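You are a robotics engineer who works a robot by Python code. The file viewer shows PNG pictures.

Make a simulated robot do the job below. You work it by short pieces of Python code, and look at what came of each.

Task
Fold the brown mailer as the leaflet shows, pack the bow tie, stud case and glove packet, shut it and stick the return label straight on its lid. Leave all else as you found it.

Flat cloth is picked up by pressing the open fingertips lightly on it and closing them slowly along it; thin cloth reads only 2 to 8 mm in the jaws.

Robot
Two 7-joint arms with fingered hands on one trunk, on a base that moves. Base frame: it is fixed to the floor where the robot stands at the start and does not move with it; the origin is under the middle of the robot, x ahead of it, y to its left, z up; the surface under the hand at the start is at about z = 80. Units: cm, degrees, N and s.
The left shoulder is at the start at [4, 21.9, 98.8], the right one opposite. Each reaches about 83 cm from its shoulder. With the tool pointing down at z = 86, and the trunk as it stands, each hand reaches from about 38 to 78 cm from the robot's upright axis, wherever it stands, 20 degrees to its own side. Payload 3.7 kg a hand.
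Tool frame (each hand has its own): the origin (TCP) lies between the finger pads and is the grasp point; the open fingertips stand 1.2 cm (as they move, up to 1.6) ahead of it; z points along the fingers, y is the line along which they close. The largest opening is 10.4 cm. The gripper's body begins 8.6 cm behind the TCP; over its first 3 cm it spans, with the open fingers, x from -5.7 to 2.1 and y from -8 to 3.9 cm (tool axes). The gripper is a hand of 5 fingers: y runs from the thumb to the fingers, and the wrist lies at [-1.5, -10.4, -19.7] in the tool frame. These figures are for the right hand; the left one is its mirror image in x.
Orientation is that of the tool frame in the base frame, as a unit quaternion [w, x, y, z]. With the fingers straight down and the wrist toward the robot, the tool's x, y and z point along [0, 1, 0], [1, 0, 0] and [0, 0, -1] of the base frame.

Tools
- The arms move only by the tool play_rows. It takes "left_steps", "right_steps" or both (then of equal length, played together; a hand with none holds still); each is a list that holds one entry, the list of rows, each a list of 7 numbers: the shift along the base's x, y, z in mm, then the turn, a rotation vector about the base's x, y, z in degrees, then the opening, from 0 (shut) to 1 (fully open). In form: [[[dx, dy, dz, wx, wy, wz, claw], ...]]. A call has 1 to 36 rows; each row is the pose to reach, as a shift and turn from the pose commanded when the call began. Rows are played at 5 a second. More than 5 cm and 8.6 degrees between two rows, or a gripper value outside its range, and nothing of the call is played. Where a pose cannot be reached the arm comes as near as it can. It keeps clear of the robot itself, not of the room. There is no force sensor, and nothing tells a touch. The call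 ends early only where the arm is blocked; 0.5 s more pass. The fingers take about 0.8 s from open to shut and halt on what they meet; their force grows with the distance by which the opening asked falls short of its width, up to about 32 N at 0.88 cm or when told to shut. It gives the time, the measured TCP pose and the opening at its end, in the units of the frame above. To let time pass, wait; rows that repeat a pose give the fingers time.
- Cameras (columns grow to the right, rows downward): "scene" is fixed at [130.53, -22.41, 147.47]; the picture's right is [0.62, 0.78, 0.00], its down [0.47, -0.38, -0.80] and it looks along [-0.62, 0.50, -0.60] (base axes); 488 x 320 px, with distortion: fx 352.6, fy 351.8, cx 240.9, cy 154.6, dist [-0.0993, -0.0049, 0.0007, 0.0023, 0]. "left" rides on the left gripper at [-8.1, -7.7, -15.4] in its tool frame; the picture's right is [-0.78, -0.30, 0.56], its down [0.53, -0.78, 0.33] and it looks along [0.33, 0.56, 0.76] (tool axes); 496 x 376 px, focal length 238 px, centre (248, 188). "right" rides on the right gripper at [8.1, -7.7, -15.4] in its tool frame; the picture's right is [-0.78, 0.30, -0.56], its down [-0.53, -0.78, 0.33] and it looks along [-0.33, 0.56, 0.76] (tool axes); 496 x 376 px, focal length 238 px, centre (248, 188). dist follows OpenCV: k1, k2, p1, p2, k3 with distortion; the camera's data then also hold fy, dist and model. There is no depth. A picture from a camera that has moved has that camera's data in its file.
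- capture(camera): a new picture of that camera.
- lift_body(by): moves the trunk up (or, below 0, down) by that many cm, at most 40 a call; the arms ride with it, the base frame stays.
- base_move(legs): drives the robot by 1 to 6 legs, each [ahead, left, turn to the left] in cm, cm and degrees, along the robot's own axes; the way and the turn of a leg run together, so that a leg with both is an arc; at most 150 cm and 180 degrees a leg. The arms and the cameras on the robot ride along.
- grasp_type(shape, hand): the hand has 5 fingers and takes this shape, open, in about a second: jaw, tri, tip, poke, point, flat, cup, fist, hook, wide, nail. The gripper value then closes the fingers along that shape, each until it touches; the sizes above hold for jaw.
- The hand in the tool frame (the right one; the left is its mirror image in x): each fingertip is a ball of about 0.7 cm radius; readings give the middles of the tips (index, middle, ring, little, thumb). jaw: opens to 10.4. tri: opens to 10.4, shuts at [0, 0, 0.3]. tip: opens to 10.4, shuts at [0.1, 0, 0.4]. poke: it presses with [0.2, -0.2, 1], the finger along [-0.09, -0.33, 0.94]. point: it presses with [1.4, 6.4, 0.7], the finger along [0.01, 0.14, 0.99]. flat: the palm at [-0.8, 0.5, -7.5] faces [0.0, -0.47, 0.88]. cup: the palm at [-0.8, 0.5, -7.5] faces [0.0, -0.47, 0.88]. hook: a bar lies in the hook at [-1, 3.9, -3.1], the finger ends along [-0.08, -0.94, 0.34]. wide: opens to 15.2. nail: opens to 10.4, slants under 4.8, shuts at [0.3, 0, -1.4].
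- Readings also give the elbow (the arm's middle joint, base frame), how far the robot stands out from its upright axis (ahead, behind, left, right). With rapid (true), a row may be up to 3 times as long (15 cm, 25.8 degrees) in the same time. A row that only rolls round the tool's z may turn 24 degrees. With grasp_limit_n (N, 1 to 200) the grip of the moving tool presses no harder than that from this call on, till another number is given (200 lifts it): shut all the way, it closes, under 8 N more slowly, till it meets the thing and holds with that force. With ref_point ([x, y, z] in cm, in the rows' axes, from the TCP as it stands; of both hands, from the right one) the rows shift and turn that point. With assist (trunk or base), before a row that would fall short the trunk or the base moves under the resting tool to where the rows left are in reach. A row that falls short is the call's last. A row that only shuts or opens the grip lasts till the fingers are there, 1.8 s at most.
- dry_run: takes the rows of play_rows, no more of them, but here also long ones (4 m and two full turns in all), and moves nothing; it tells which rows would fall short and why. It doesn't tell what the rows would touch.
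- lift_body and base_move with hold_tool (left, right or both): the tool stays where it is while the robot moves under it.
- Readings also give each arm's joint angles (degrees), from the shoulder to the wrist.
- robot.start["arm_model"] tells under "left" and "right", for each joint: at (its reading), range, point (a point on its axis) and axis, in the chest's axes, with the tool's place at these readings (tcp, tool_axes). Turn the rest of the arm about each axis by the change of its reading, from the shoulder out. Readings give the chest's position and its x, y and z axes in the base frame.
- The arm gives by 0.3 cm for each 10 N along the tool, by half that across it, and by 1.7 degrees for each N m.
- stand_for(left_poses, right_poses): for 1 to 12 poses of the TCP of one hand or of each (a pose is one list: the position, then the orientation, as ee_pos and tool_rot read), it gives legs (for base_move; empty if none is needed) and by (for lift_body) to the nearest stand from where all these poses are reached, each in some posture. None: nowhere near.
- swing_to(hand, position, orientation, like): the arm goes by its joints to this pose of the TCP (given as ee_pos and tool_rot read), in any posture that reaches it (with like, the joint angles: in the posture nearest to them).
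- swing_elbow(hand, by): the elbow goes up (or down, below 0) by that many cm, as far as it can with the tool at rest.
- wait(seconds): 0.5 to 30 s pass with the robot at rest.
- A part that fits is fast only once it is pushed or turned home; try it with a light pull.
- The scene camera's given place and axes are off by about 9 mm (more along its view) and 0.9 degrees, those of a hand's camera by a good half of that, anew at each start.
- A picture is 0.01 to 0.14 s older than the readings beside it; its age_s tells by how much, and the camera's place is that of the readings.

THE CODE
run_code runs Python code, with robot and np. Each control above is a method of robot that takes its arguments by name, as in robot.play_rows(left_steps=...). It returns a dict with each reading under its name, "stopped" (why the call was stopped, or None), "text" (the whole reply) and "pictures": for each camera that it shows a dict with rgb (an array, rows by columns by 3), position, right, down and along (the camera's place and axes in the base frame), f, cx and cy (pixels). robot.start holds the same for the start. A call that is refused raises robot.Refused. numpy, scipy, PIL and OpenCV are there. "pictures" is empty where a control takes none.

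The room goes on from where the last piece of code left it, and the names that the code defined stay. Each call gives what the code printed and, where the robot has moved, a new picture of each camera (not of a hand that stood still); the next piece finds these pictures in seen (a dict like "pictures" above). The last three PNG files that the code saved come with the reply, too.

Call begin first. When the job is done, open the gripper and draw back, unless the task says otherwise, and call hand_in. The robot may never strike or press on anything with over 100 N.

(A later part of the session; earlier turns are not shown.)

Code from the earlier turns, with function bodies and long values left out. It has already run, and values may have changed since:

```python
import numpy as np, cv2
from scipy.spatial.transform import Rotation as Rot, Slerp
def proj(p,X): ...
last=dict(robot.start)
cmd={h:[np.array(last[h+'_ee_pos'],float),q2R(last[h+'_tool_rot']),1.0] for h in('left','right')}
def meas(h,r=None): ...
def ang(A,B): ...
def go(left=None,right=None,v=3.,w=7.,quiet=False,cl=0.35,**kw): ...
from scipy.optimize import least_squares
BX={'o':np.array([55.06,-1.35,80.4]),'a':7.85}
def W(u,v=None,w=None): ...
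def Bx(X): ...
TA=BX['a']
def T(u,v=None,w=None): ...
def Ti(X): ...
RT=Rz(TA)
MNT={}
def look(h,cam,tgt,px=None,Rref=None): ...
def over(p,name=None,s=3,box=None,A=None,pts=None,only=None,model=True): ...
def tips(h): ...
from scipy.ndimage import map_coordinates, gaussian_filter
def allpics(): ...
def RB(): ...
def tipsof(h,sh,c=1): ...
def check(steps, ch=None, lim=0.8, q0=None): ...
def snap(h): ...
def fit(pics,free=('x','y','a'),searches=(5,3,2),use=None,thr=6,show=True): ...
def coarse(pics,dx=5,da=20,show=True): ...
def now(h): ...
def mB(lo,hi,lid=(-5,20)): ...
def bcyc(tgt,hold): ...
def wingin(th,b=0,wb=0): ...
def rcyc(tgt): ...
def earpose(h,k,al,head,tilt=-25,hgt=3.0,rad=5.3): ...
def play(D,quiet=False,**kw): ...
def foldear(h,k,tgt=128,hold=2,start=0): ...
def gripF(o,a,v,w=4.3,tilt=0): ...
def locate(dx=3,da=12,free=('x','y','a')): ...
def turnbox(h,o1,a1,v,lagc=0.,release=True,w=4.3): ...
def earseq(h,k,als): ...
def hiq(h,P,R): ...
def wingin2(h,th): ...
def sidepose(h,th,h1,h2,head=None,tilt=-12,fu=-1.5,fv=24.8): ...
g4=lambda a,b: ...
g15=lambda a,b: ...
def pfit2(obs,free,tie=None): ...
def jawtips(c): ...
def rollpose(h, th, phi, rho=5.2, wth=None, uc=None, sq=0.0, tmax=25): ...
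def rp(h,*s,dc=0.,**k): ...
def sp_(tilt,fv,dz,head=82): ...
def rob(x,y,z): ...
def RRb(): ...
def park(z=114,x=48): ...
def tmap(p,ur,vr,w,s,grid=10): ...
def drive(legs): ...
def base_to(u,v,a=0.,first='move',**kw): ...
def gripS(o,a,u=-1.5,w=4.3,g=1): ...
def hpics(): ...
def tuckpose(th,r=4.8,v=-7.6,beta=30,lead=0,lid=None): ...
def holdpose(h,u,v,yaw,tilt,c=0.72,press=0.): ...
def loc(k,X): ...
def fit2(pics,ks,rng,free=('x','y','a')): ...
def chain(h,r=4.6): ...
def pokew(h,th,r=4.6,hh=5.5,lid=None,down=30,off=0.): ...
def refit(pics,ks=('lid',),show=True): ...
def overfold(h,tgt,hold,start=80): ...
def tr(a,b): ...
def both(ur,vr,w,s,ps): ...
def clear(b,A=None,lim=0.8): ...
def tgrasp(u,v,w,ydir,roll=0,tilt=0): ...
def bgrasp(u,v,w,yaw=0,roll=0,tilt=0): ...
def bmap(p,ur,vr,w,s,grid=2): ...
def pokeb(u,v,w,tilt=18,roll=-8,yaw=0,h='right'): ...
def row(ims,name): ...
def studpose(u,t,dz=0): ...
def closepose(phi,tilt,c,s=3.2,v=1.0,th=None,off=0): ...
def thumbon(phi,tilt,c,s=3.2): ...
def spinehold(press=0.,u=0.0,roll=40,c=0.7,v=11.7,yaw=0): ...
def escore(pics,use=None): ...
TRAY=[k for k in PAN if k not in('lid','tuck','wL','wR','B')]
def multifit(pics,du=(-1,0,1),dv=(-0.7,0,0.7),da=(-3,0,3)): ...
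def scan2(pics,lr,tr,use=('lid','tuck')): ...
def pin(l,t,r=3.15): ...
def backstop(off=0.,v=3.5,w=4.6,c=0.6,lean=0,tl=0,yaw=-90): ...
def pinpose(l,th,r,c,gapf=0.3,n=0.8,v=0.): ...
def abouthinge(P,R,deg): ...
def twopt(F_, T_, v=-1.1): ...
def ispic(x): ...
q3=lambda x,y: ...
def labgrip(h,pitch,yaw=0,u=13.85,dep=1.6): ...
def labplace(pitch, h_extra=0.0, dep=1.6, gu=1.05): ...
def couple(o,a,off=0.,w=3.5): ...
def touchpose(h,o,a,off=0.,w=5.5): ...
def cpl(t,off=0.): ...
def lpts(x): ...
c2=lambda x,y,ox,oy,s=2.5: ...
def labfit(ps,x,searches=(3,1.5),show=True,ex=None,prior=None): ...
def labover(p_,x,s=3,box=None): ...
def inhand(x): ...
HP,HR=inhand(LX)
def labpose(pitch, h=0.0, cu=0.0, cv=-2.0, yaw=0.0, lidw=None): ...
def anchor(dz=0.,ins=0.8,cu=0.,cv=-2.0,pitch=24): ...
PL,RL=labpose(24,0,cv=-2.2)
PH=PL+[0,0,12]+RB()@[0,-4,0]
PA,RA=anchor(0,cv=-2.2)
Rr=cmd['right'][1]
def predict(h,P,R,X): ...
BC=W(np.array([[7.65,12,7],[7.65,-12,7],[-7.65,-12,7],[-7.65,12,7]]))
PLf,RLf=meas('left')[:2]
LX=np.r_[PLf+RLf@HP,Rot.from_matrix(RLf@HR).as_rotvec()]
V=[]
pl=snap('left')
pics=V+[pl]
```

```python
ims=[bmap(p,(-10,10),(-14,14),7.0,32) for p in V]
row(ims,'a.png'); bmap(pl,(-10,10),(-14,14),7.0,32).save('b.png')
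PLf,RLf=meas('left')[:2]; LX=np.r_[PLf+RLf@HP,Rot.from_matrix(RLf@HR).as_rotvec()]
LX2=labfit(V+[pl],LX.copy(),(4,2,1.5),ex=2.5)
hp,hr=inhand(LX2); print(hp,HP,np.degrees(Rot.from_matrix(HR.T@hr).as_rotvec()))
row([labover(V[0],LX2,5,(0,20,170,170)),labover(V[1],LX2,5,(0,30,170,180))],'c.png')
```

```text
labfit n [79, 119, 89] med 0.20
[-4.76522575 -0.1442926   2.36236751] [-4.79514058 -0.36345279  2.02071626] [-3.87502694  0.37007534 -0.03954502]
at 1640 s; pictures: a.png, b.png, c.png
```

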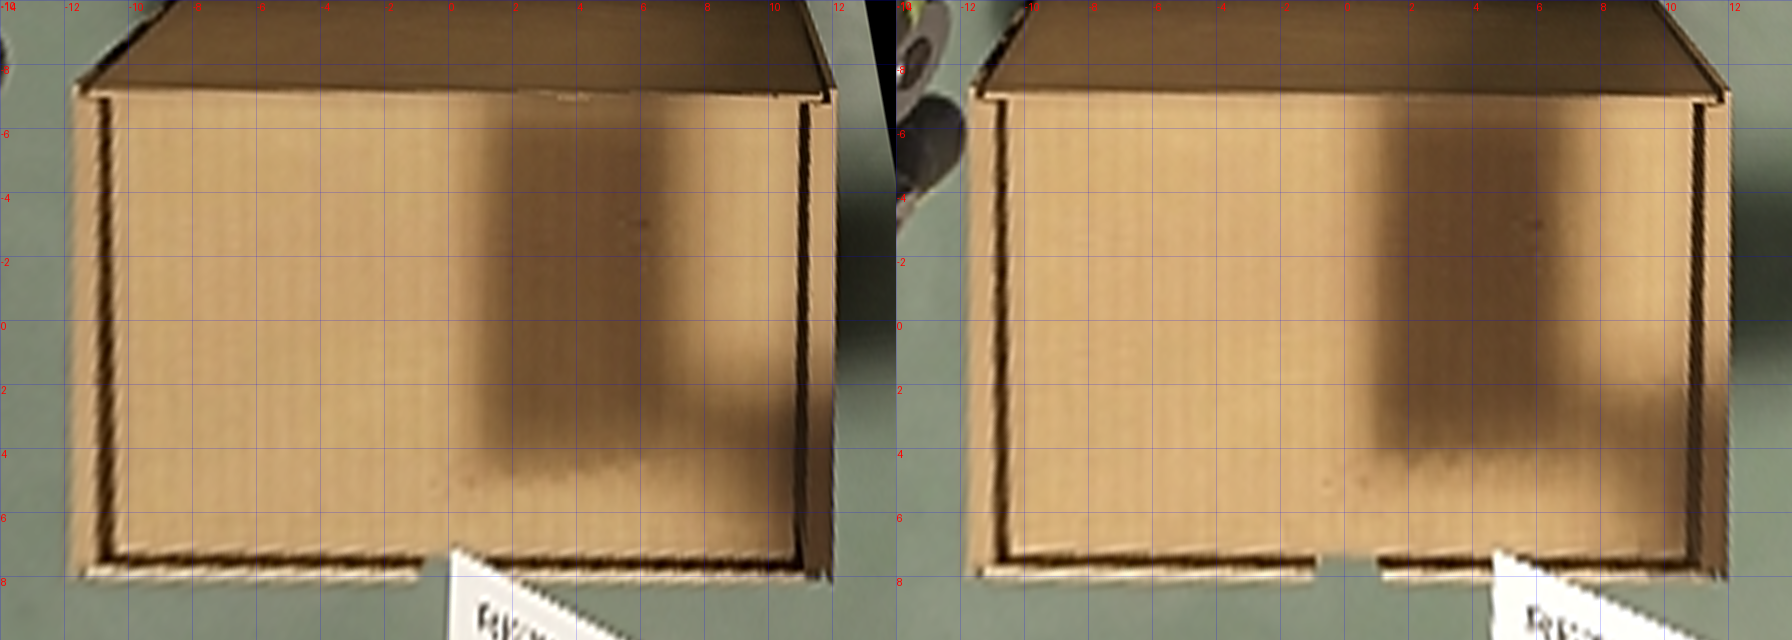

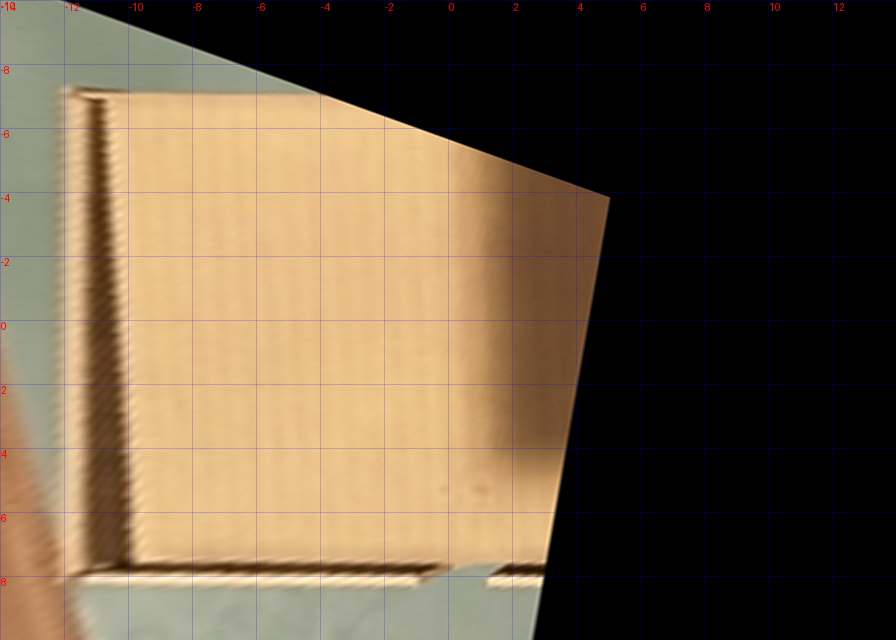

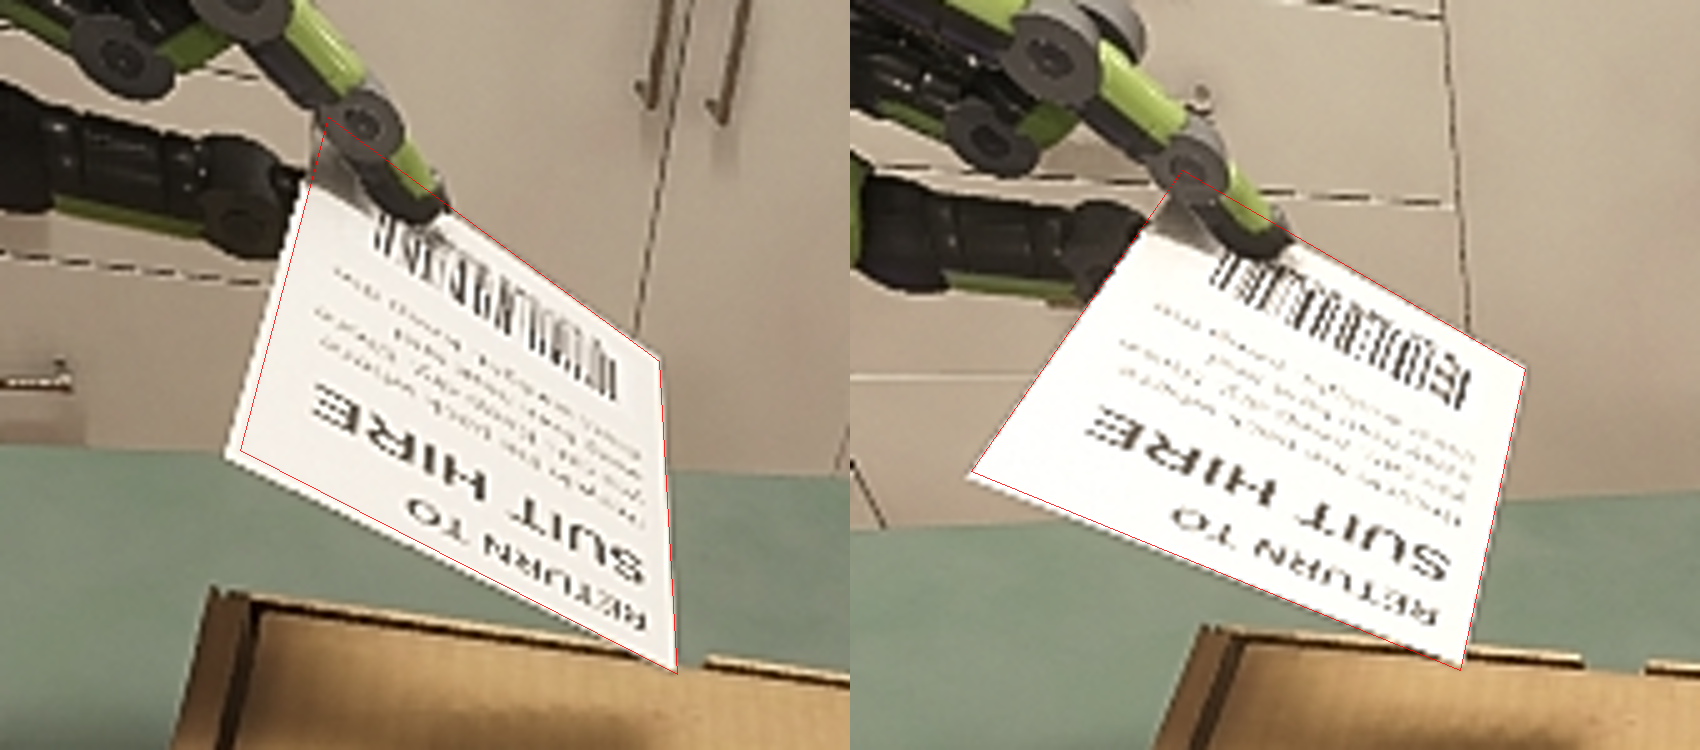

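```python
BX['o']=BX['o']+RB()@[-0.38,-0.08,0]
print(Ti(BX['o']),BX['a']-TA)
for init in (LX,LX2):
  for ps_ in (V+[pl],V):
    x=labfit(ps_,init.copy(),(7,4,2,1.5),ex=2.5)
    hp,hr=inhand(x); print(len(ps_),hp.round(2),np.degrees(Rot.from_matrix(HR.T@hr).as_rotvec()).round(2),Bx(lpts(x)).round(2).tolist())
LX2=labfit(V+[pl],LX.copy(),(7,4,2,1.5),ex=2.5)
row([labover(V[0],LX2,5,(0,20,170,170)),labover(V[1],LX2,5,(0,30,170,180))],'c.png')
labover(pl,LX2,6,(230,130,410,260)).save('b.png')
print(Bx(lpts(LX)).round(2))
```

```text
[17.07068496 -1.3284012   0.        ] 73.39585036807196
labfit n [80, 119, 87] med 0.21
3 [-4.77 -0.14  2.36] [-3.92  0.39 -0.03] [[5.09, -9.08, 22.48], [5.25, -2.36, 18.93], [-6.1, -2.22, 18.69], [-6.26, -8.94, 22.24]]
labfit n [119, 119] med 0.19
2 [-4.63 -0.29  2.32] [-0.57  0.29 -0.3 ] [[4.96, -9.31, 22.18], [5.14, -2.39, 19.03], [-6.2, -2.21, 18.75], [-6.39, -9.13, 21.9]]
labfit n [80, 119, 87] med 0.21
3 [-4.77 -0.14  2.36] [-3.92  0.4  -0.03] [[5.09, -9.08, 22.48], [5.25, -2.36, 18.93], [-6.1, -2.22, 18.69], [-6.26, -8.94, 22.24]]
labfit n [119, 119] med 0.19
2 [-4.63 -0.29  2.32] [-0.56  0.29 -0.3 ] [[4.96, -9.31, 22.18], [5.15, -2.39, 19.03], [-6.2, -2.21, 18.75], [-6.39, -9.13, 21.9]]
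labfit n [80, 119, 87] med 0.21
[[ 5.16 -9.57 22.22]
 [ 5.31 -2.62 19.13]
 [-6.03 -2.52 18.83]
 [-6.18 -9.47 21.91]]
at 1640 s; pictures: c.png, b.png
```

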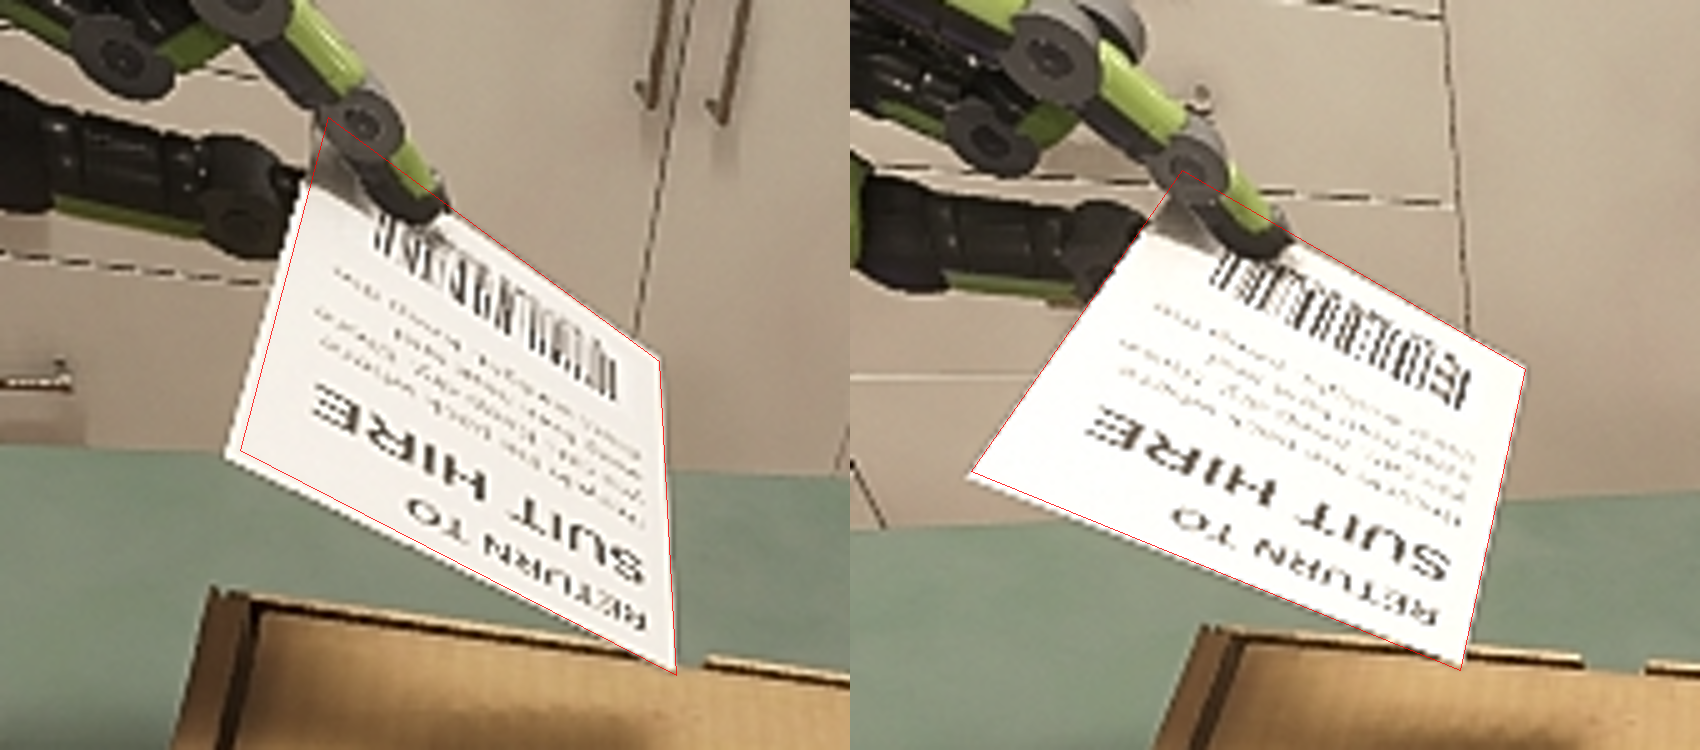

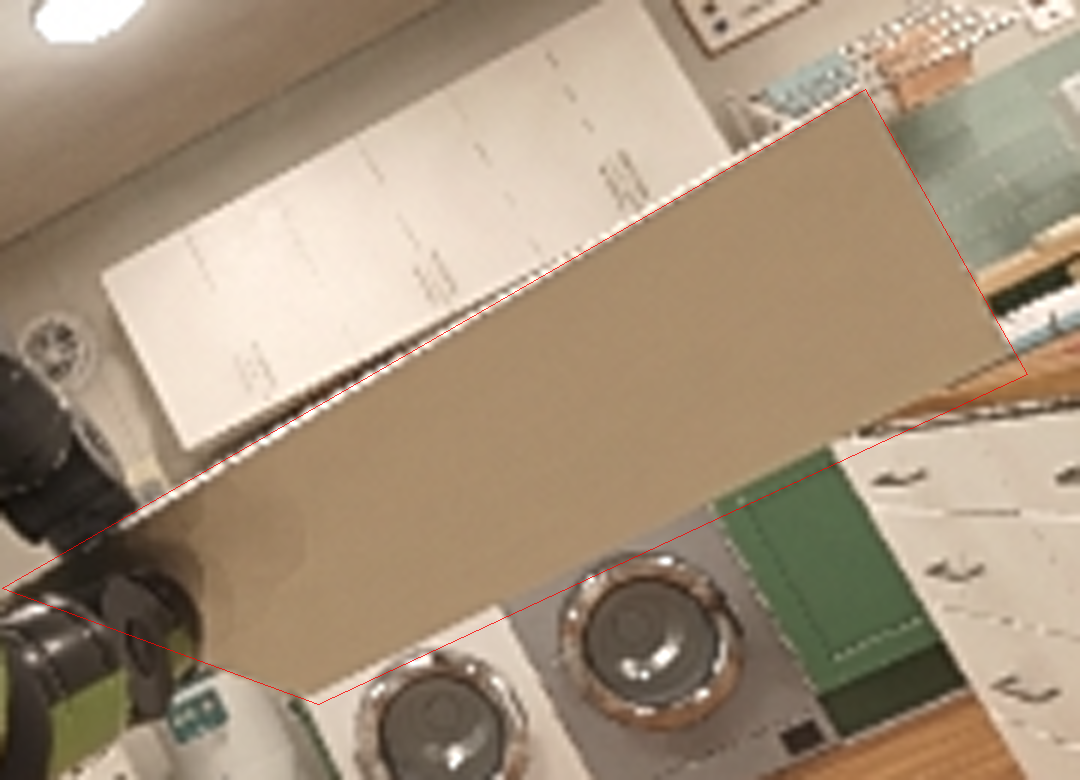

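```python
LX2=labfit(V,LX.copy(),(7,4,2,1.5),ex=2.5); HP0,HR0=HP.copy(),HR.copy(); HP,HR=inhand(LX2)
CV=-2.2
P2,R2=labpose(24,2.0,cu=0.1,cv=CV)
Pv,Rv=look('right',T(24,17,32),W(np.array([0,-2,8.])),(135,185),RA)
check([{'left':(P2,R2,'tip',0),'right':(Pv,Rv,'poke',0)}],None,3); print(Ti(Pv),predict('right',Pv,Rv,BC))
go(left=[(P2+[0,0,4],R2),(P2,R2)],v=1.5,w=3)
go(right=[(Pv,Rv)],v=2,w=4)
robot.wait(seconds=0.5); pr=snap('right'); pl=snap('left')
def labnow(): 
    P,R=meas('left')[:2]; return np.r_[P+R@HP,Rot.from_matrix(R@HR).as_rotvec()]
def labrep(x):
    q=Bx(lpts(x)); e=(q[0]+q[1])-(q[2]+q[3]); s=(q[1]+q[2])-(q[0]+q[3])
    print('corners',q.round(2).tolist(),'centre',q.mean(0).round(2),'yaw long %.2f short %.2f'%(np.degrees(np.arctan2(e[1],e[0])),np.degrees(np.arctan2(-s[0],s[1]))))
labrep(labnow()); x=labfit([pr],labnow(),(5,3,1.5),ex=2.5); labrep(x)
row([labover(pr,x,3.5,(0,40,270,300)),bmap(pr,(-10,10),(-14,14),7.0,32)],'a.png')
```

```text
labfit n [119, 119] med 0.19
0   L [-2, 28, -14, 104, 37, 10, -6] {'lid': ('th1', 2.5), 'eFR': ('th1', 2.8), 'SR': ('th1', 2.7), 'spR': ('th1', 2.4), 'IR': ('th1', 2.5), 'wR': ('th1', 2.6)} R [65, 26, -59, 86, 70, -55, 17] {} M('idx2', 'idx2', 17.5)
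[14.13416955 11.32060643 16.68209942] [[255, 241], [1, 252], [50, 135], [233, 156]]
left pos [75.87 -5.5  91.86] err [ 0.04 -0.15  0.21] rot err 0.2 gap 0.45 J [-1.9, 26.6, -11.8, 104.7, 24.5, 8.3, 5.7] elb [127.34, -7.46, 88.51]
right pos [67.41 11.52 97.2 ] err [-0.11 -0.27  0.12] rot err 0.1 gap 0.02 J [67.5, 26.4, -62.5, 84.9, 72.0, -52.9, 17.0] elb [83.01, 52.6, 106.66]
corners [[5.45, -5.28, 12.4], [5.53, 1.65, 9.29], [-5.82, 1.62, 8.93], [-5.89, -5.32, 12.04]] centre [-0.18 -1.83 10.67] yaw long 0.17 short -0.64
labfit n [120] med 0.10
corners [[5.78, -5.3, 12.64], [5.84, 1.54, 9.35], [-5.51, 1.44, 8.93], [-5.56, -5.41, 12.23]] centre [ 0.14 -1.93 10.79] yaw long 0.52 short -0.49
at 1643 s; pictures: scene, right, left, a.png
```

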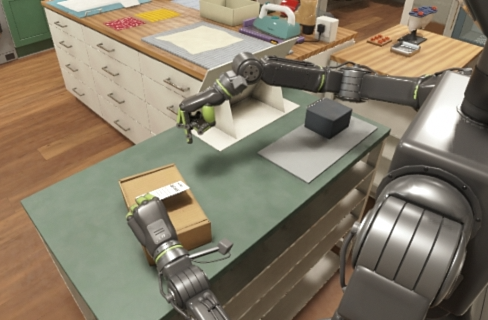

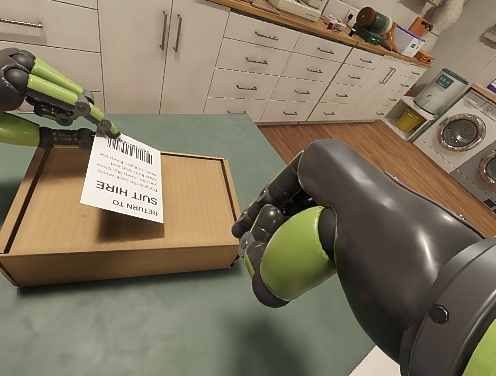

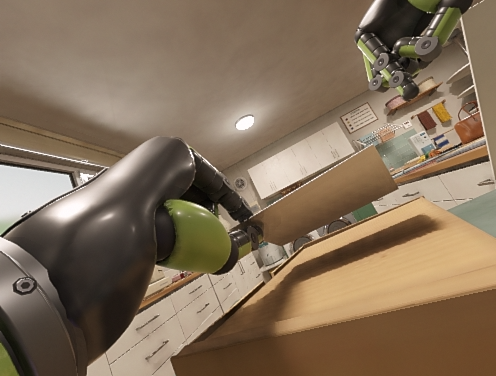

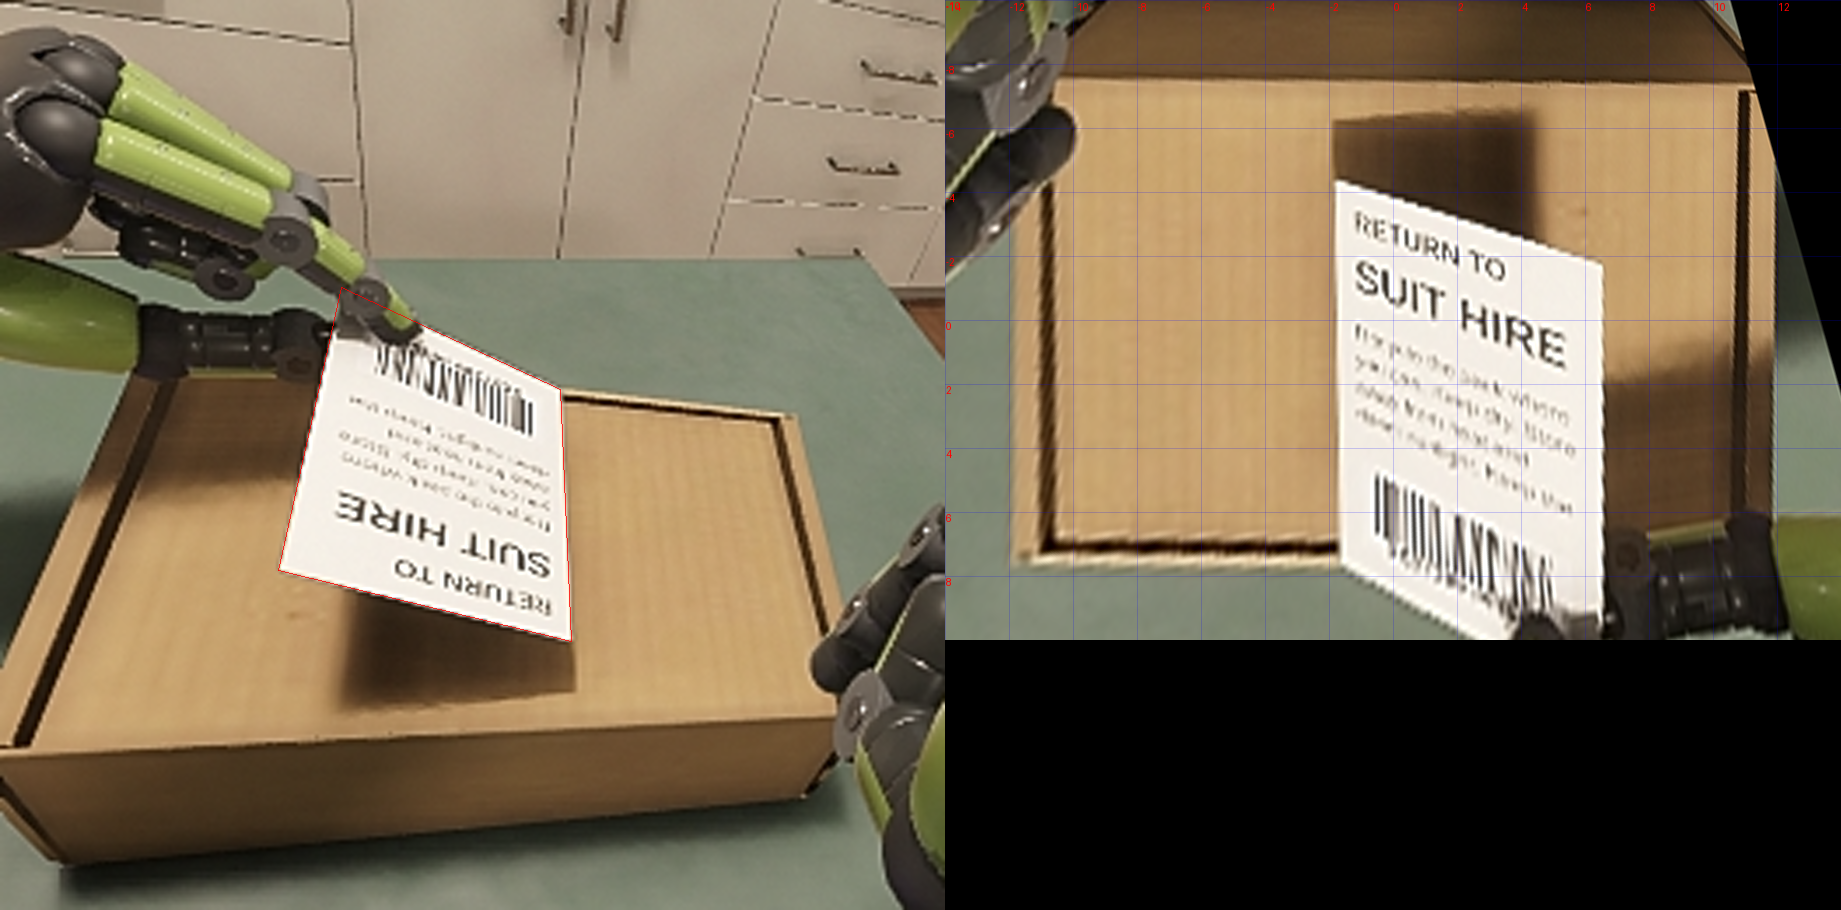

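```python
YAW=-0.7; CU=0.15
P2,R2=labpose(24,0.6,cu=CU,cv=CV,yaw=YAW)
PA,RA=anchor(2.5,cu=CU,cv=CV)
check([{'left':(P2,R2,'tip',0),'right':(PA,RA,'poke',0)}],None,3)
go(left=[(P2,R2)],v=0.5,w=3)
robot.wait(seconds=0.5); pr=snap('right')
labrep(labnow()); x=labfit([pr],labnow(),(5,3,1.5),ex=2.5); labrep(x)
im1=labover(pr,x,3.5,(0,40,270,300))
go(right=[(PA+[0,0,4],RA),(PA,RA)],v=1.5,w=4)
robot.wait(seconds=0.5); pr2=snap('right'); pl=snap('left')
x=labfit([pr2],labnow(),(5,3,1.5),ex=2.5); labrep(x)
row([im1,labover(pr2,x,3.5,(30,60,300,320))],'a.png'); over(pl,'b.png',5,(160,130,496,376),model=False)
print(Bx(tips('right')[0]),Bx(tips('left')).round(2))
```

```text
0   L [-1, 30, -17, 102, 39, 14, -7] {'lid': ('th1', 1.1), 'eFR': ('th1', 1.4), 'SR': ('th1', 1.4), 'spR': ('th1', 1.1), 'IR': ('th1', 1.1), 'wR': ('th1', 1.2)} R [68, 2, -73, 75, 36, -63, 42] {'lid': ('idx2', 2.8)} M('idx2', 'idx2', 5.0)
left pos [75.93 -5.49 90.28] err [ 0.15 -0.17  0.03] rot err 0.3 gap 0.45 J [-2.0, 27.2, -13.4, 102.3, 24.3, 11.4, 6.2] elb [127.67, -7.69, 88.59]
corners [[5.55, -5.56, 10.82], [5.72, 1.37, 7.7], [-5.62, 1.49, 7.35], [-5.79, -5.44, 10.47]] centre [-0.04 -2.04  9.08] yaw long -0.60 short -1.40
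labfit n [120] med 0.11
corners [[5.96, -5.43, 11.1], [6.05, 1.41, 7.79], [-5.3, 1.41, 7.46], [-5.39, -5.43, 10.77]] centre [ 0.33 -2.01  9.28] yaw long 0.04 short -0.77
right pos [70.94  0.15 91.1 ] err [-0.02 -0.12  0.1 ] rot err 0.4 gap 0.02 J [71.6, 2.9, -77.7, 75.0, 38.6, -61.5, 45.3] elb [83.54, 39.67, 107.25]
labfit n [119] med 0.09
corners [[5.88, -5.54, 11.04], [5.99, 1.31, 7.76], [-5.35, 1.32, 7.4], [-5.46, -5.53, 10.69]] centre [ 0.27 -2.11  9.22] yaw long -0.07 short -0.92
[ 0.07743226  1.09614334 10.44657601] [[ -4.32  -4.08  10.33]
 [ -5.   -10.04  11.9 ]
 [ -6.49 -11.03  11.94]
 [ -7.68 -11.62  11.82]
 [ -4.34  -4.61   9.34]]
at 1649 s; pictures: scene, right, left, a.png, b.png
```

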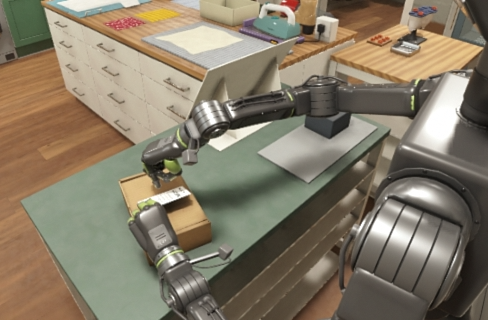

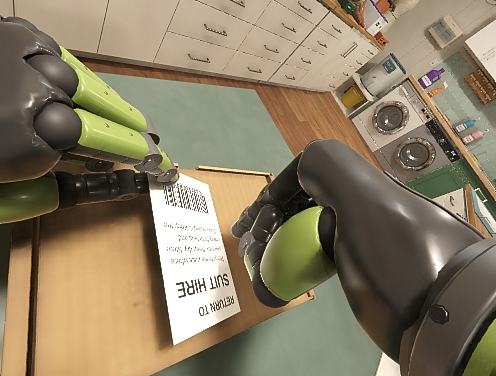

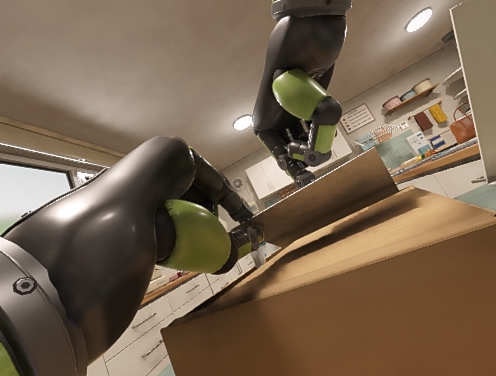

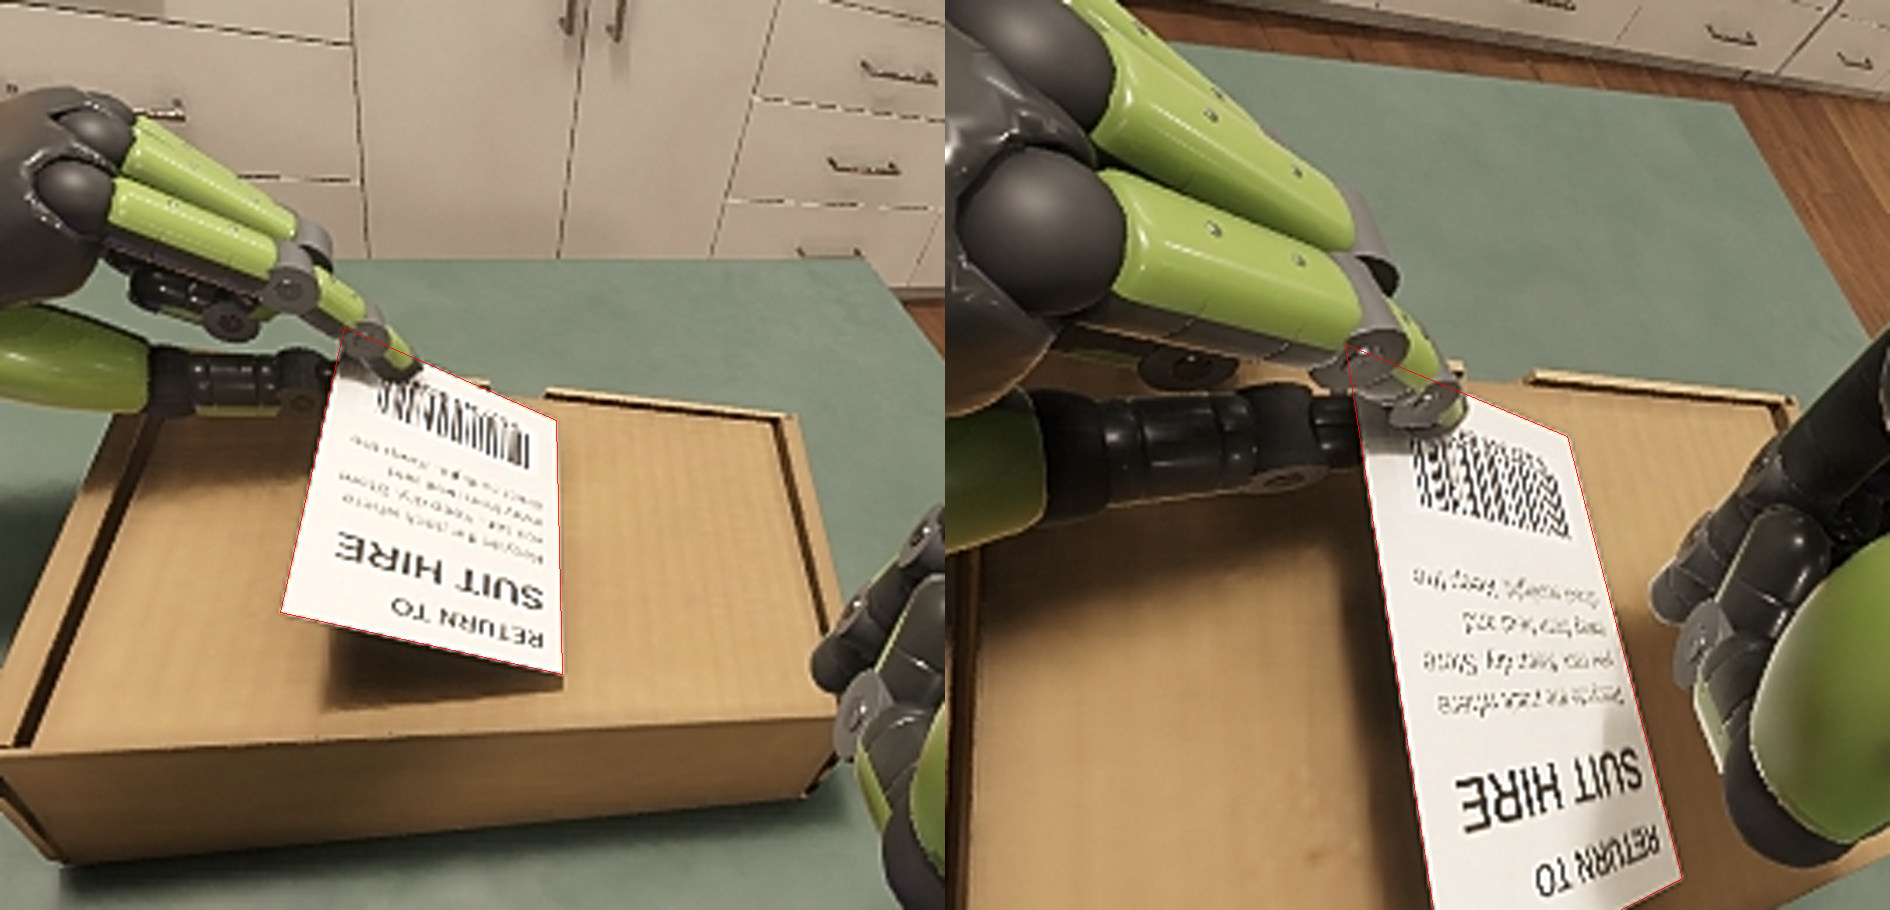

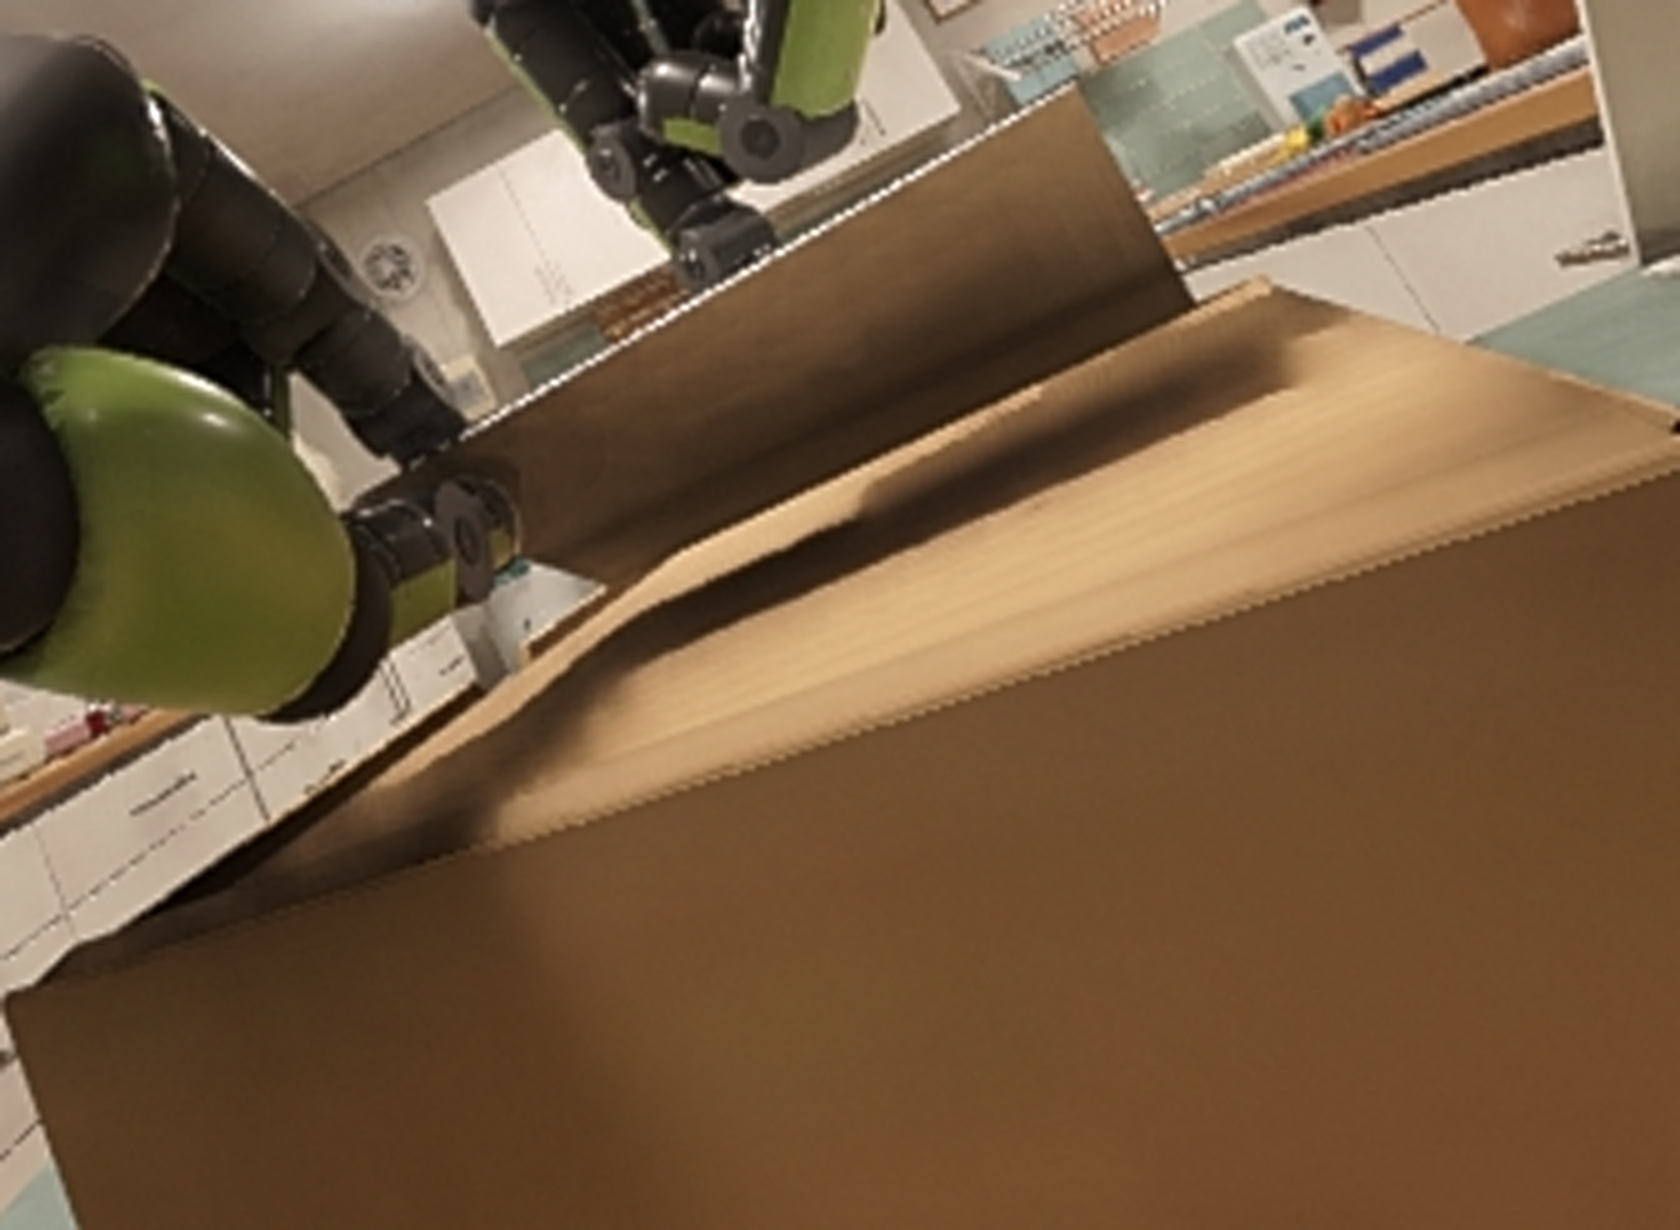

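```python
P,R=cmd['left'][:2]
go(left=[(P+[0,0,-0.62],R)],v=0.2)
PA,RA=anchor(0.7,ins=1.35,cu=CU,cv=CV)
go(right=[(PA,RA)],v=0.5)
robot.wait(seconds=0.5); pr2=snap('right'); pl=snap('left')
x=labfit([pr2],x,(5,3,1.5),ex=2.5); labrep(x)
def tipinlab(x,h='right',k=0): return (tips(h)[k]-x[:3])@Rot.from_rotvec(x[3:6]).as_matrix()
print('tip in label',tipinlab(x).round(2),Bx(tips('right')[0]).round(2),Bx(tips('left')[[0,4]]).round(2))
row([labover(pr2,x,3.5,(60,100,330,376)),over(pl,None,3.5,(160,130,496,376),model=False)],'a.png')
print([tipsof('left','tip',c)[[0,4]].round(2).tolist() for c in (0,0.05,0.1,0.15)])
```

```text
left pos [75.92 -5.36 89.67] err [ 0.14 -0.04  0.04] rot err 0.3 gap 0.33 J [-1.8, 27.0, -13.7, 101.5, 24.1, 12.0, 6.2] elb [127.46, -7.5, 88.17]
right pos [7.128e+01 5.000e-02 8.959e+01] err [-0.18 -0.14  0.17] rot err 0.4 gap 0.02 J [70.0, 2.8, -78.4, 75.0, 36.8, -60.6, 46.1] elb [84.05, 39.78, 106.04]
labfit n [63] med 0.15
corners [[5.49, -5.91, 12.77], [5.92, 0.6, 8.87], [-5.35, 0.55, 7.55], [-5.78, -5.96, 11.45]] centre [ 0.07 -2.68 10.16] yaw long 0.24 short -3.78
tip in label [-0.16  3.56  0.73] [0.03 0.74 8.94] [[-4.24 -4.03  9.6 ]
 [-4.3  -4.5   8.72]]
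[[[-0.25, 0.6, 0.45], [0.1, -0.5, 0.25]], [[-0.25, 0.86, 0.44], [0.1, -0.77, 0.24]], [[-0.26, 1.12, 0.44], [0.09, -1.04, 0.24]], [[-0.26, 1.38, 0.43], [0.08, -1.31, 0.23]]]
at 1652 s; pictures: scene, right, left
```

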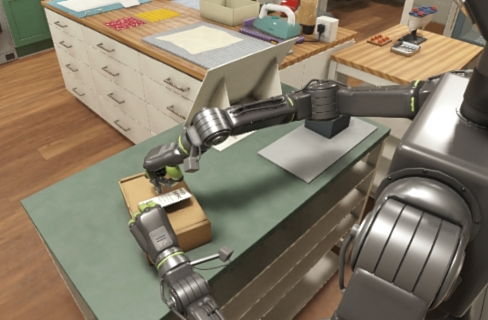

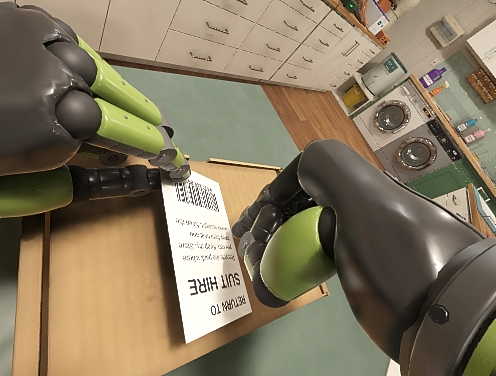

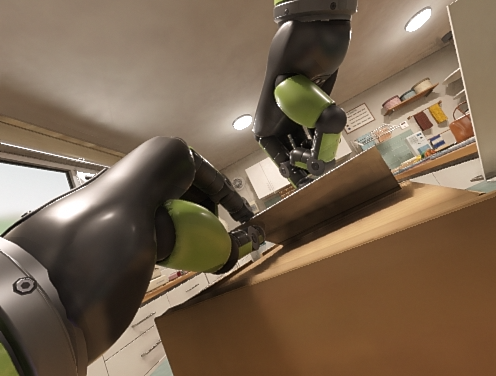

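```python
x0=labnow(); x0[:3]+=RB()@[0.3,-0.07,0.14]
x=labfit([pr2],x0,(6,3,1.5),ex=2.5); labrep(x)
print('tip in label',tipinlab(x).round(2))
labover(pr2,x,4,(100,130,330,376)).save('b.png'); over(pl,'c.png',6,(200,130,440,300),model=False)
```

```text
labfit n [120] med 0.10
corners [[5.9, -5.81, 10.38], [6.19, 1.09, 7.2], [-5.15, 1.38, 6.78], [-5.44, -5.52, 9.96]] centre [ 0.37 -2.21  8.58] yaw long -1.45 short -2.43
tip in label [-0.4   2.52  1.57]
at 1652 s; pictures: b.png, c.png
```

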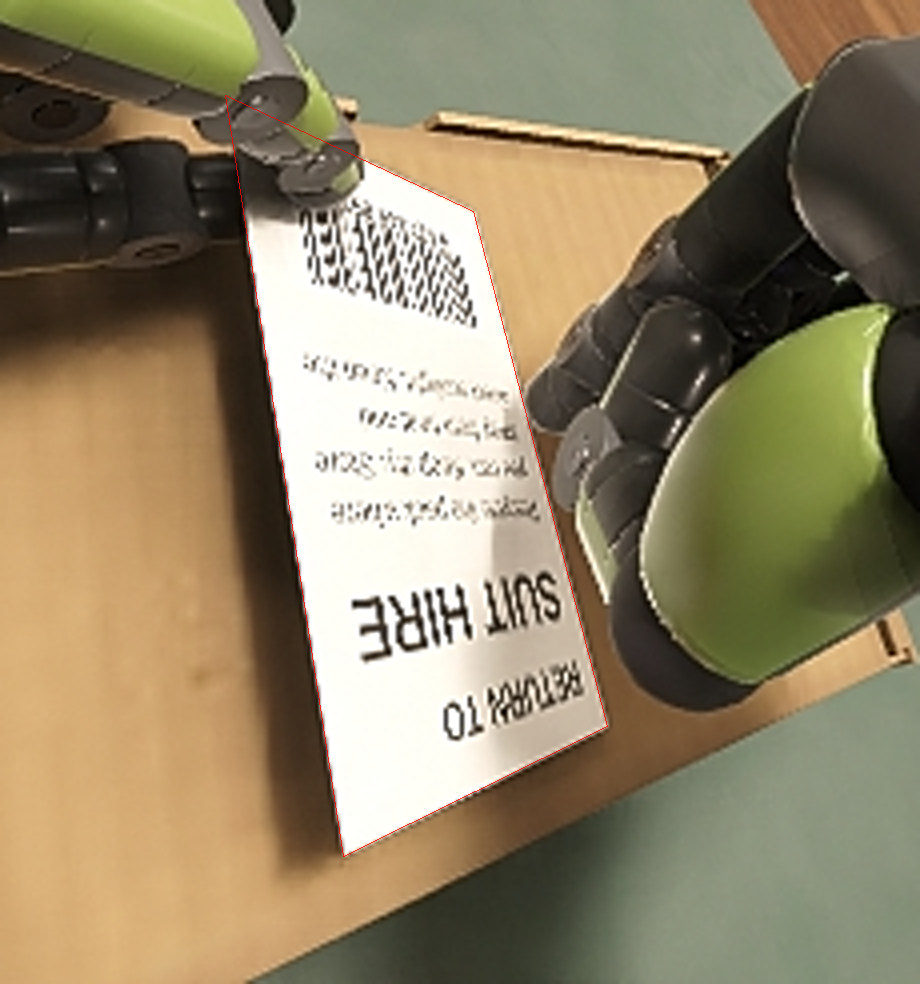

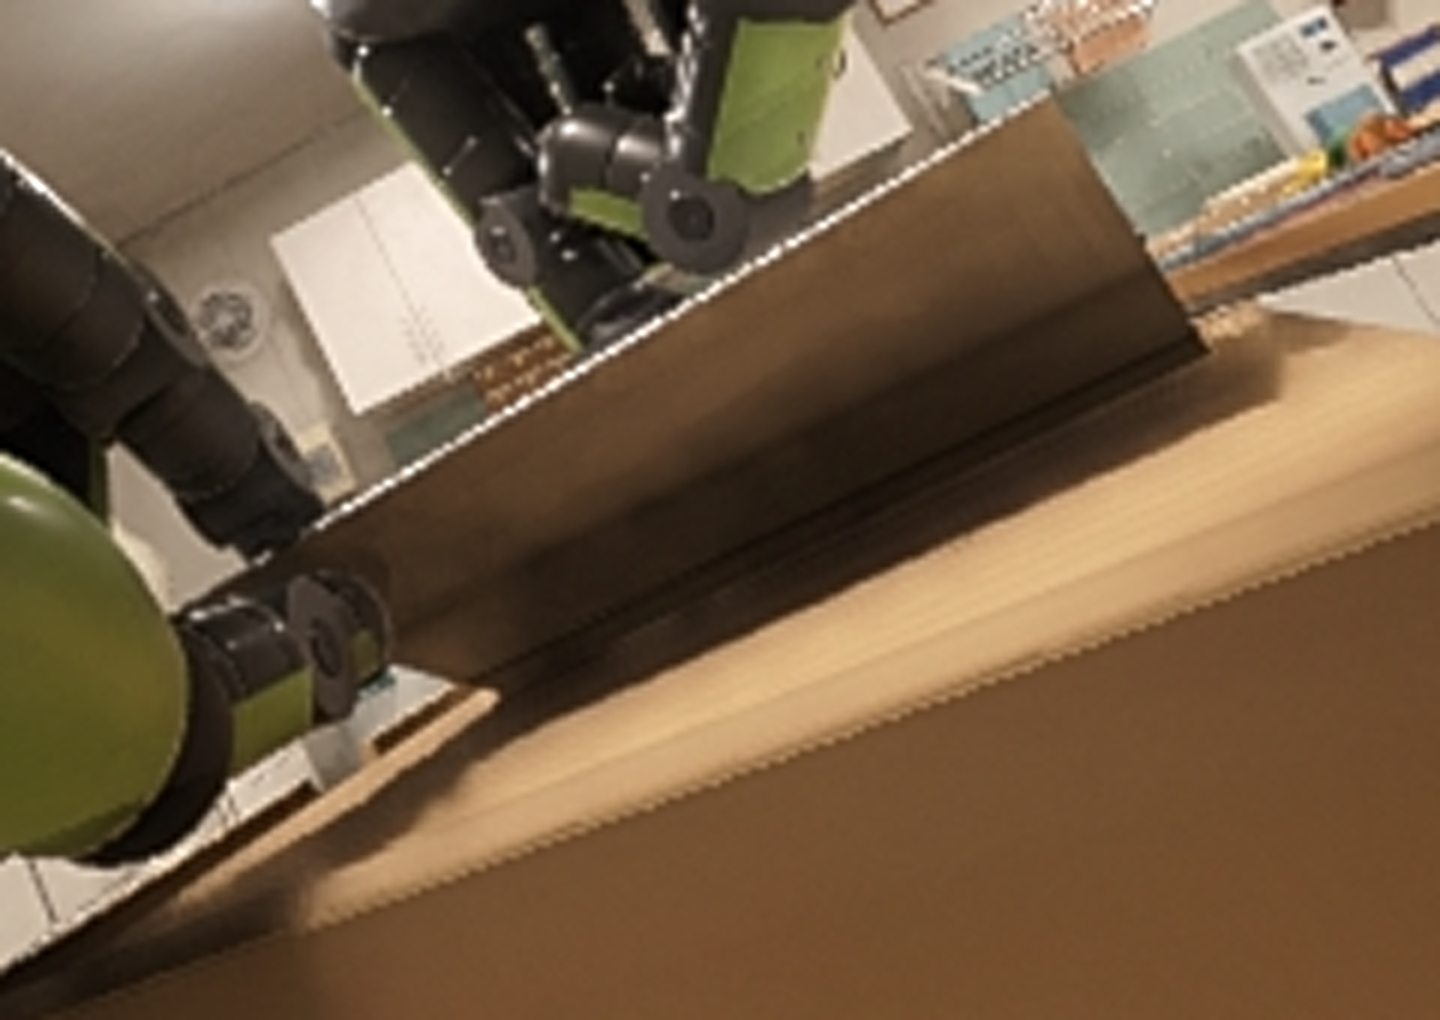

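```python
def edgeline(p,a,b,w,sr=0.35,n=40):
    # straight edge near the box-frame segment a-b at height w; returns angle (deg) and offset
    a=np.array(a,float); b=np.array(b,float); t=(b-a)/np.linalg.norm(b-a); nn=np.array([-t[1],t[0]])
    s=np.linspace(0,np.linalg.norm(b-a),n); ds=np.arange(-sr-0.08,sr+0.081,0.01)
    Q=a+s[:,None,None]*t+ds[None,:,None]*nn; ww=np.linspace(*(w if np.ndim(w) else (w,w)),n)
    X=W(np.concatenate([Q,np.broadcast_to(ww[:,None,None],Q.shape[:2]+(1,))],-1).reshape(-1,3)); uv=proj(p,X)
    im=gaussian_filter(p['rgb'].astype(float),(0.6,0.6,0))
    C=np.stack([map_coordinates(im[...,k],[uv[:,1],uv[:,0]],order=3,mode='nearest') for k in range(3)],-1).reshape(n,-1,3)
    G=np.linalg.norm(C[:,16:]-C[:,:-16],axis=-1); d=ds[8:-8][G.argmax(1)]
    r=least_squares(lambda z:z[0]+z[1]*(s-s.mean())-d,[np.median(d),0],loss='cauchy',f_scale=0.03)
    return round(float(np.degrees(np.arctan(r.x[1]))),2),((a+b)/2+nn*r.x[0]).round(2).tolist(),round(float(np.median(np.abs(r.fun))),3)
print('hinge',edgeline(pr2,(7.6,-5),(7.6,4),7.05),'| earlier',edgeline(pr,(7.5,-10),(7.5,9),7.05))
print('right wall',edgeline(pr2,(-1,-11.9),(5,-11.9),7.0),'| earlier',edgeline(pr,(-4,-11.9),(4,-11.9),7.0))
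row([bmap(pr2,(-10,10),(-14,14),7.0,32),bmap(pr,(-10,10),(-14,14),7.0,32)],'a.png')
xl=labfit([pl],np.r_[meas('left')[0]+meas('left')[1]@HP0,Rot.from_matrix(meas('left')[1]@HR0).as_rotvec()],(4,2,1.5),ex=2.5); labrep(xl)
row([over(p,None,8,(300,130,420,230),model=False) for p in (pics[2],pl)],'b.png')
```

```text
hinge (-0.47, [7.41, -0.5], 0.007) | earlier (-0.47, [7.48, -0.5], 0.01)
right wall (0.23, [2.0, -12.04], 0.012) | earlier (-0.56, [0.0, -11.91], 0.004)
labfit n [88] med 0.09
corners [[5.86, -5.67, 10.35], [6.15, 1.25, 7.22], [-5.18, 1.53, 6.75], [-5.48, -5.39, 9.88]] centre [ 0.34 -2.07  8.55] yaw long -1.40 short -2.47
at 1652 s; pictures: a.png, b.png
```

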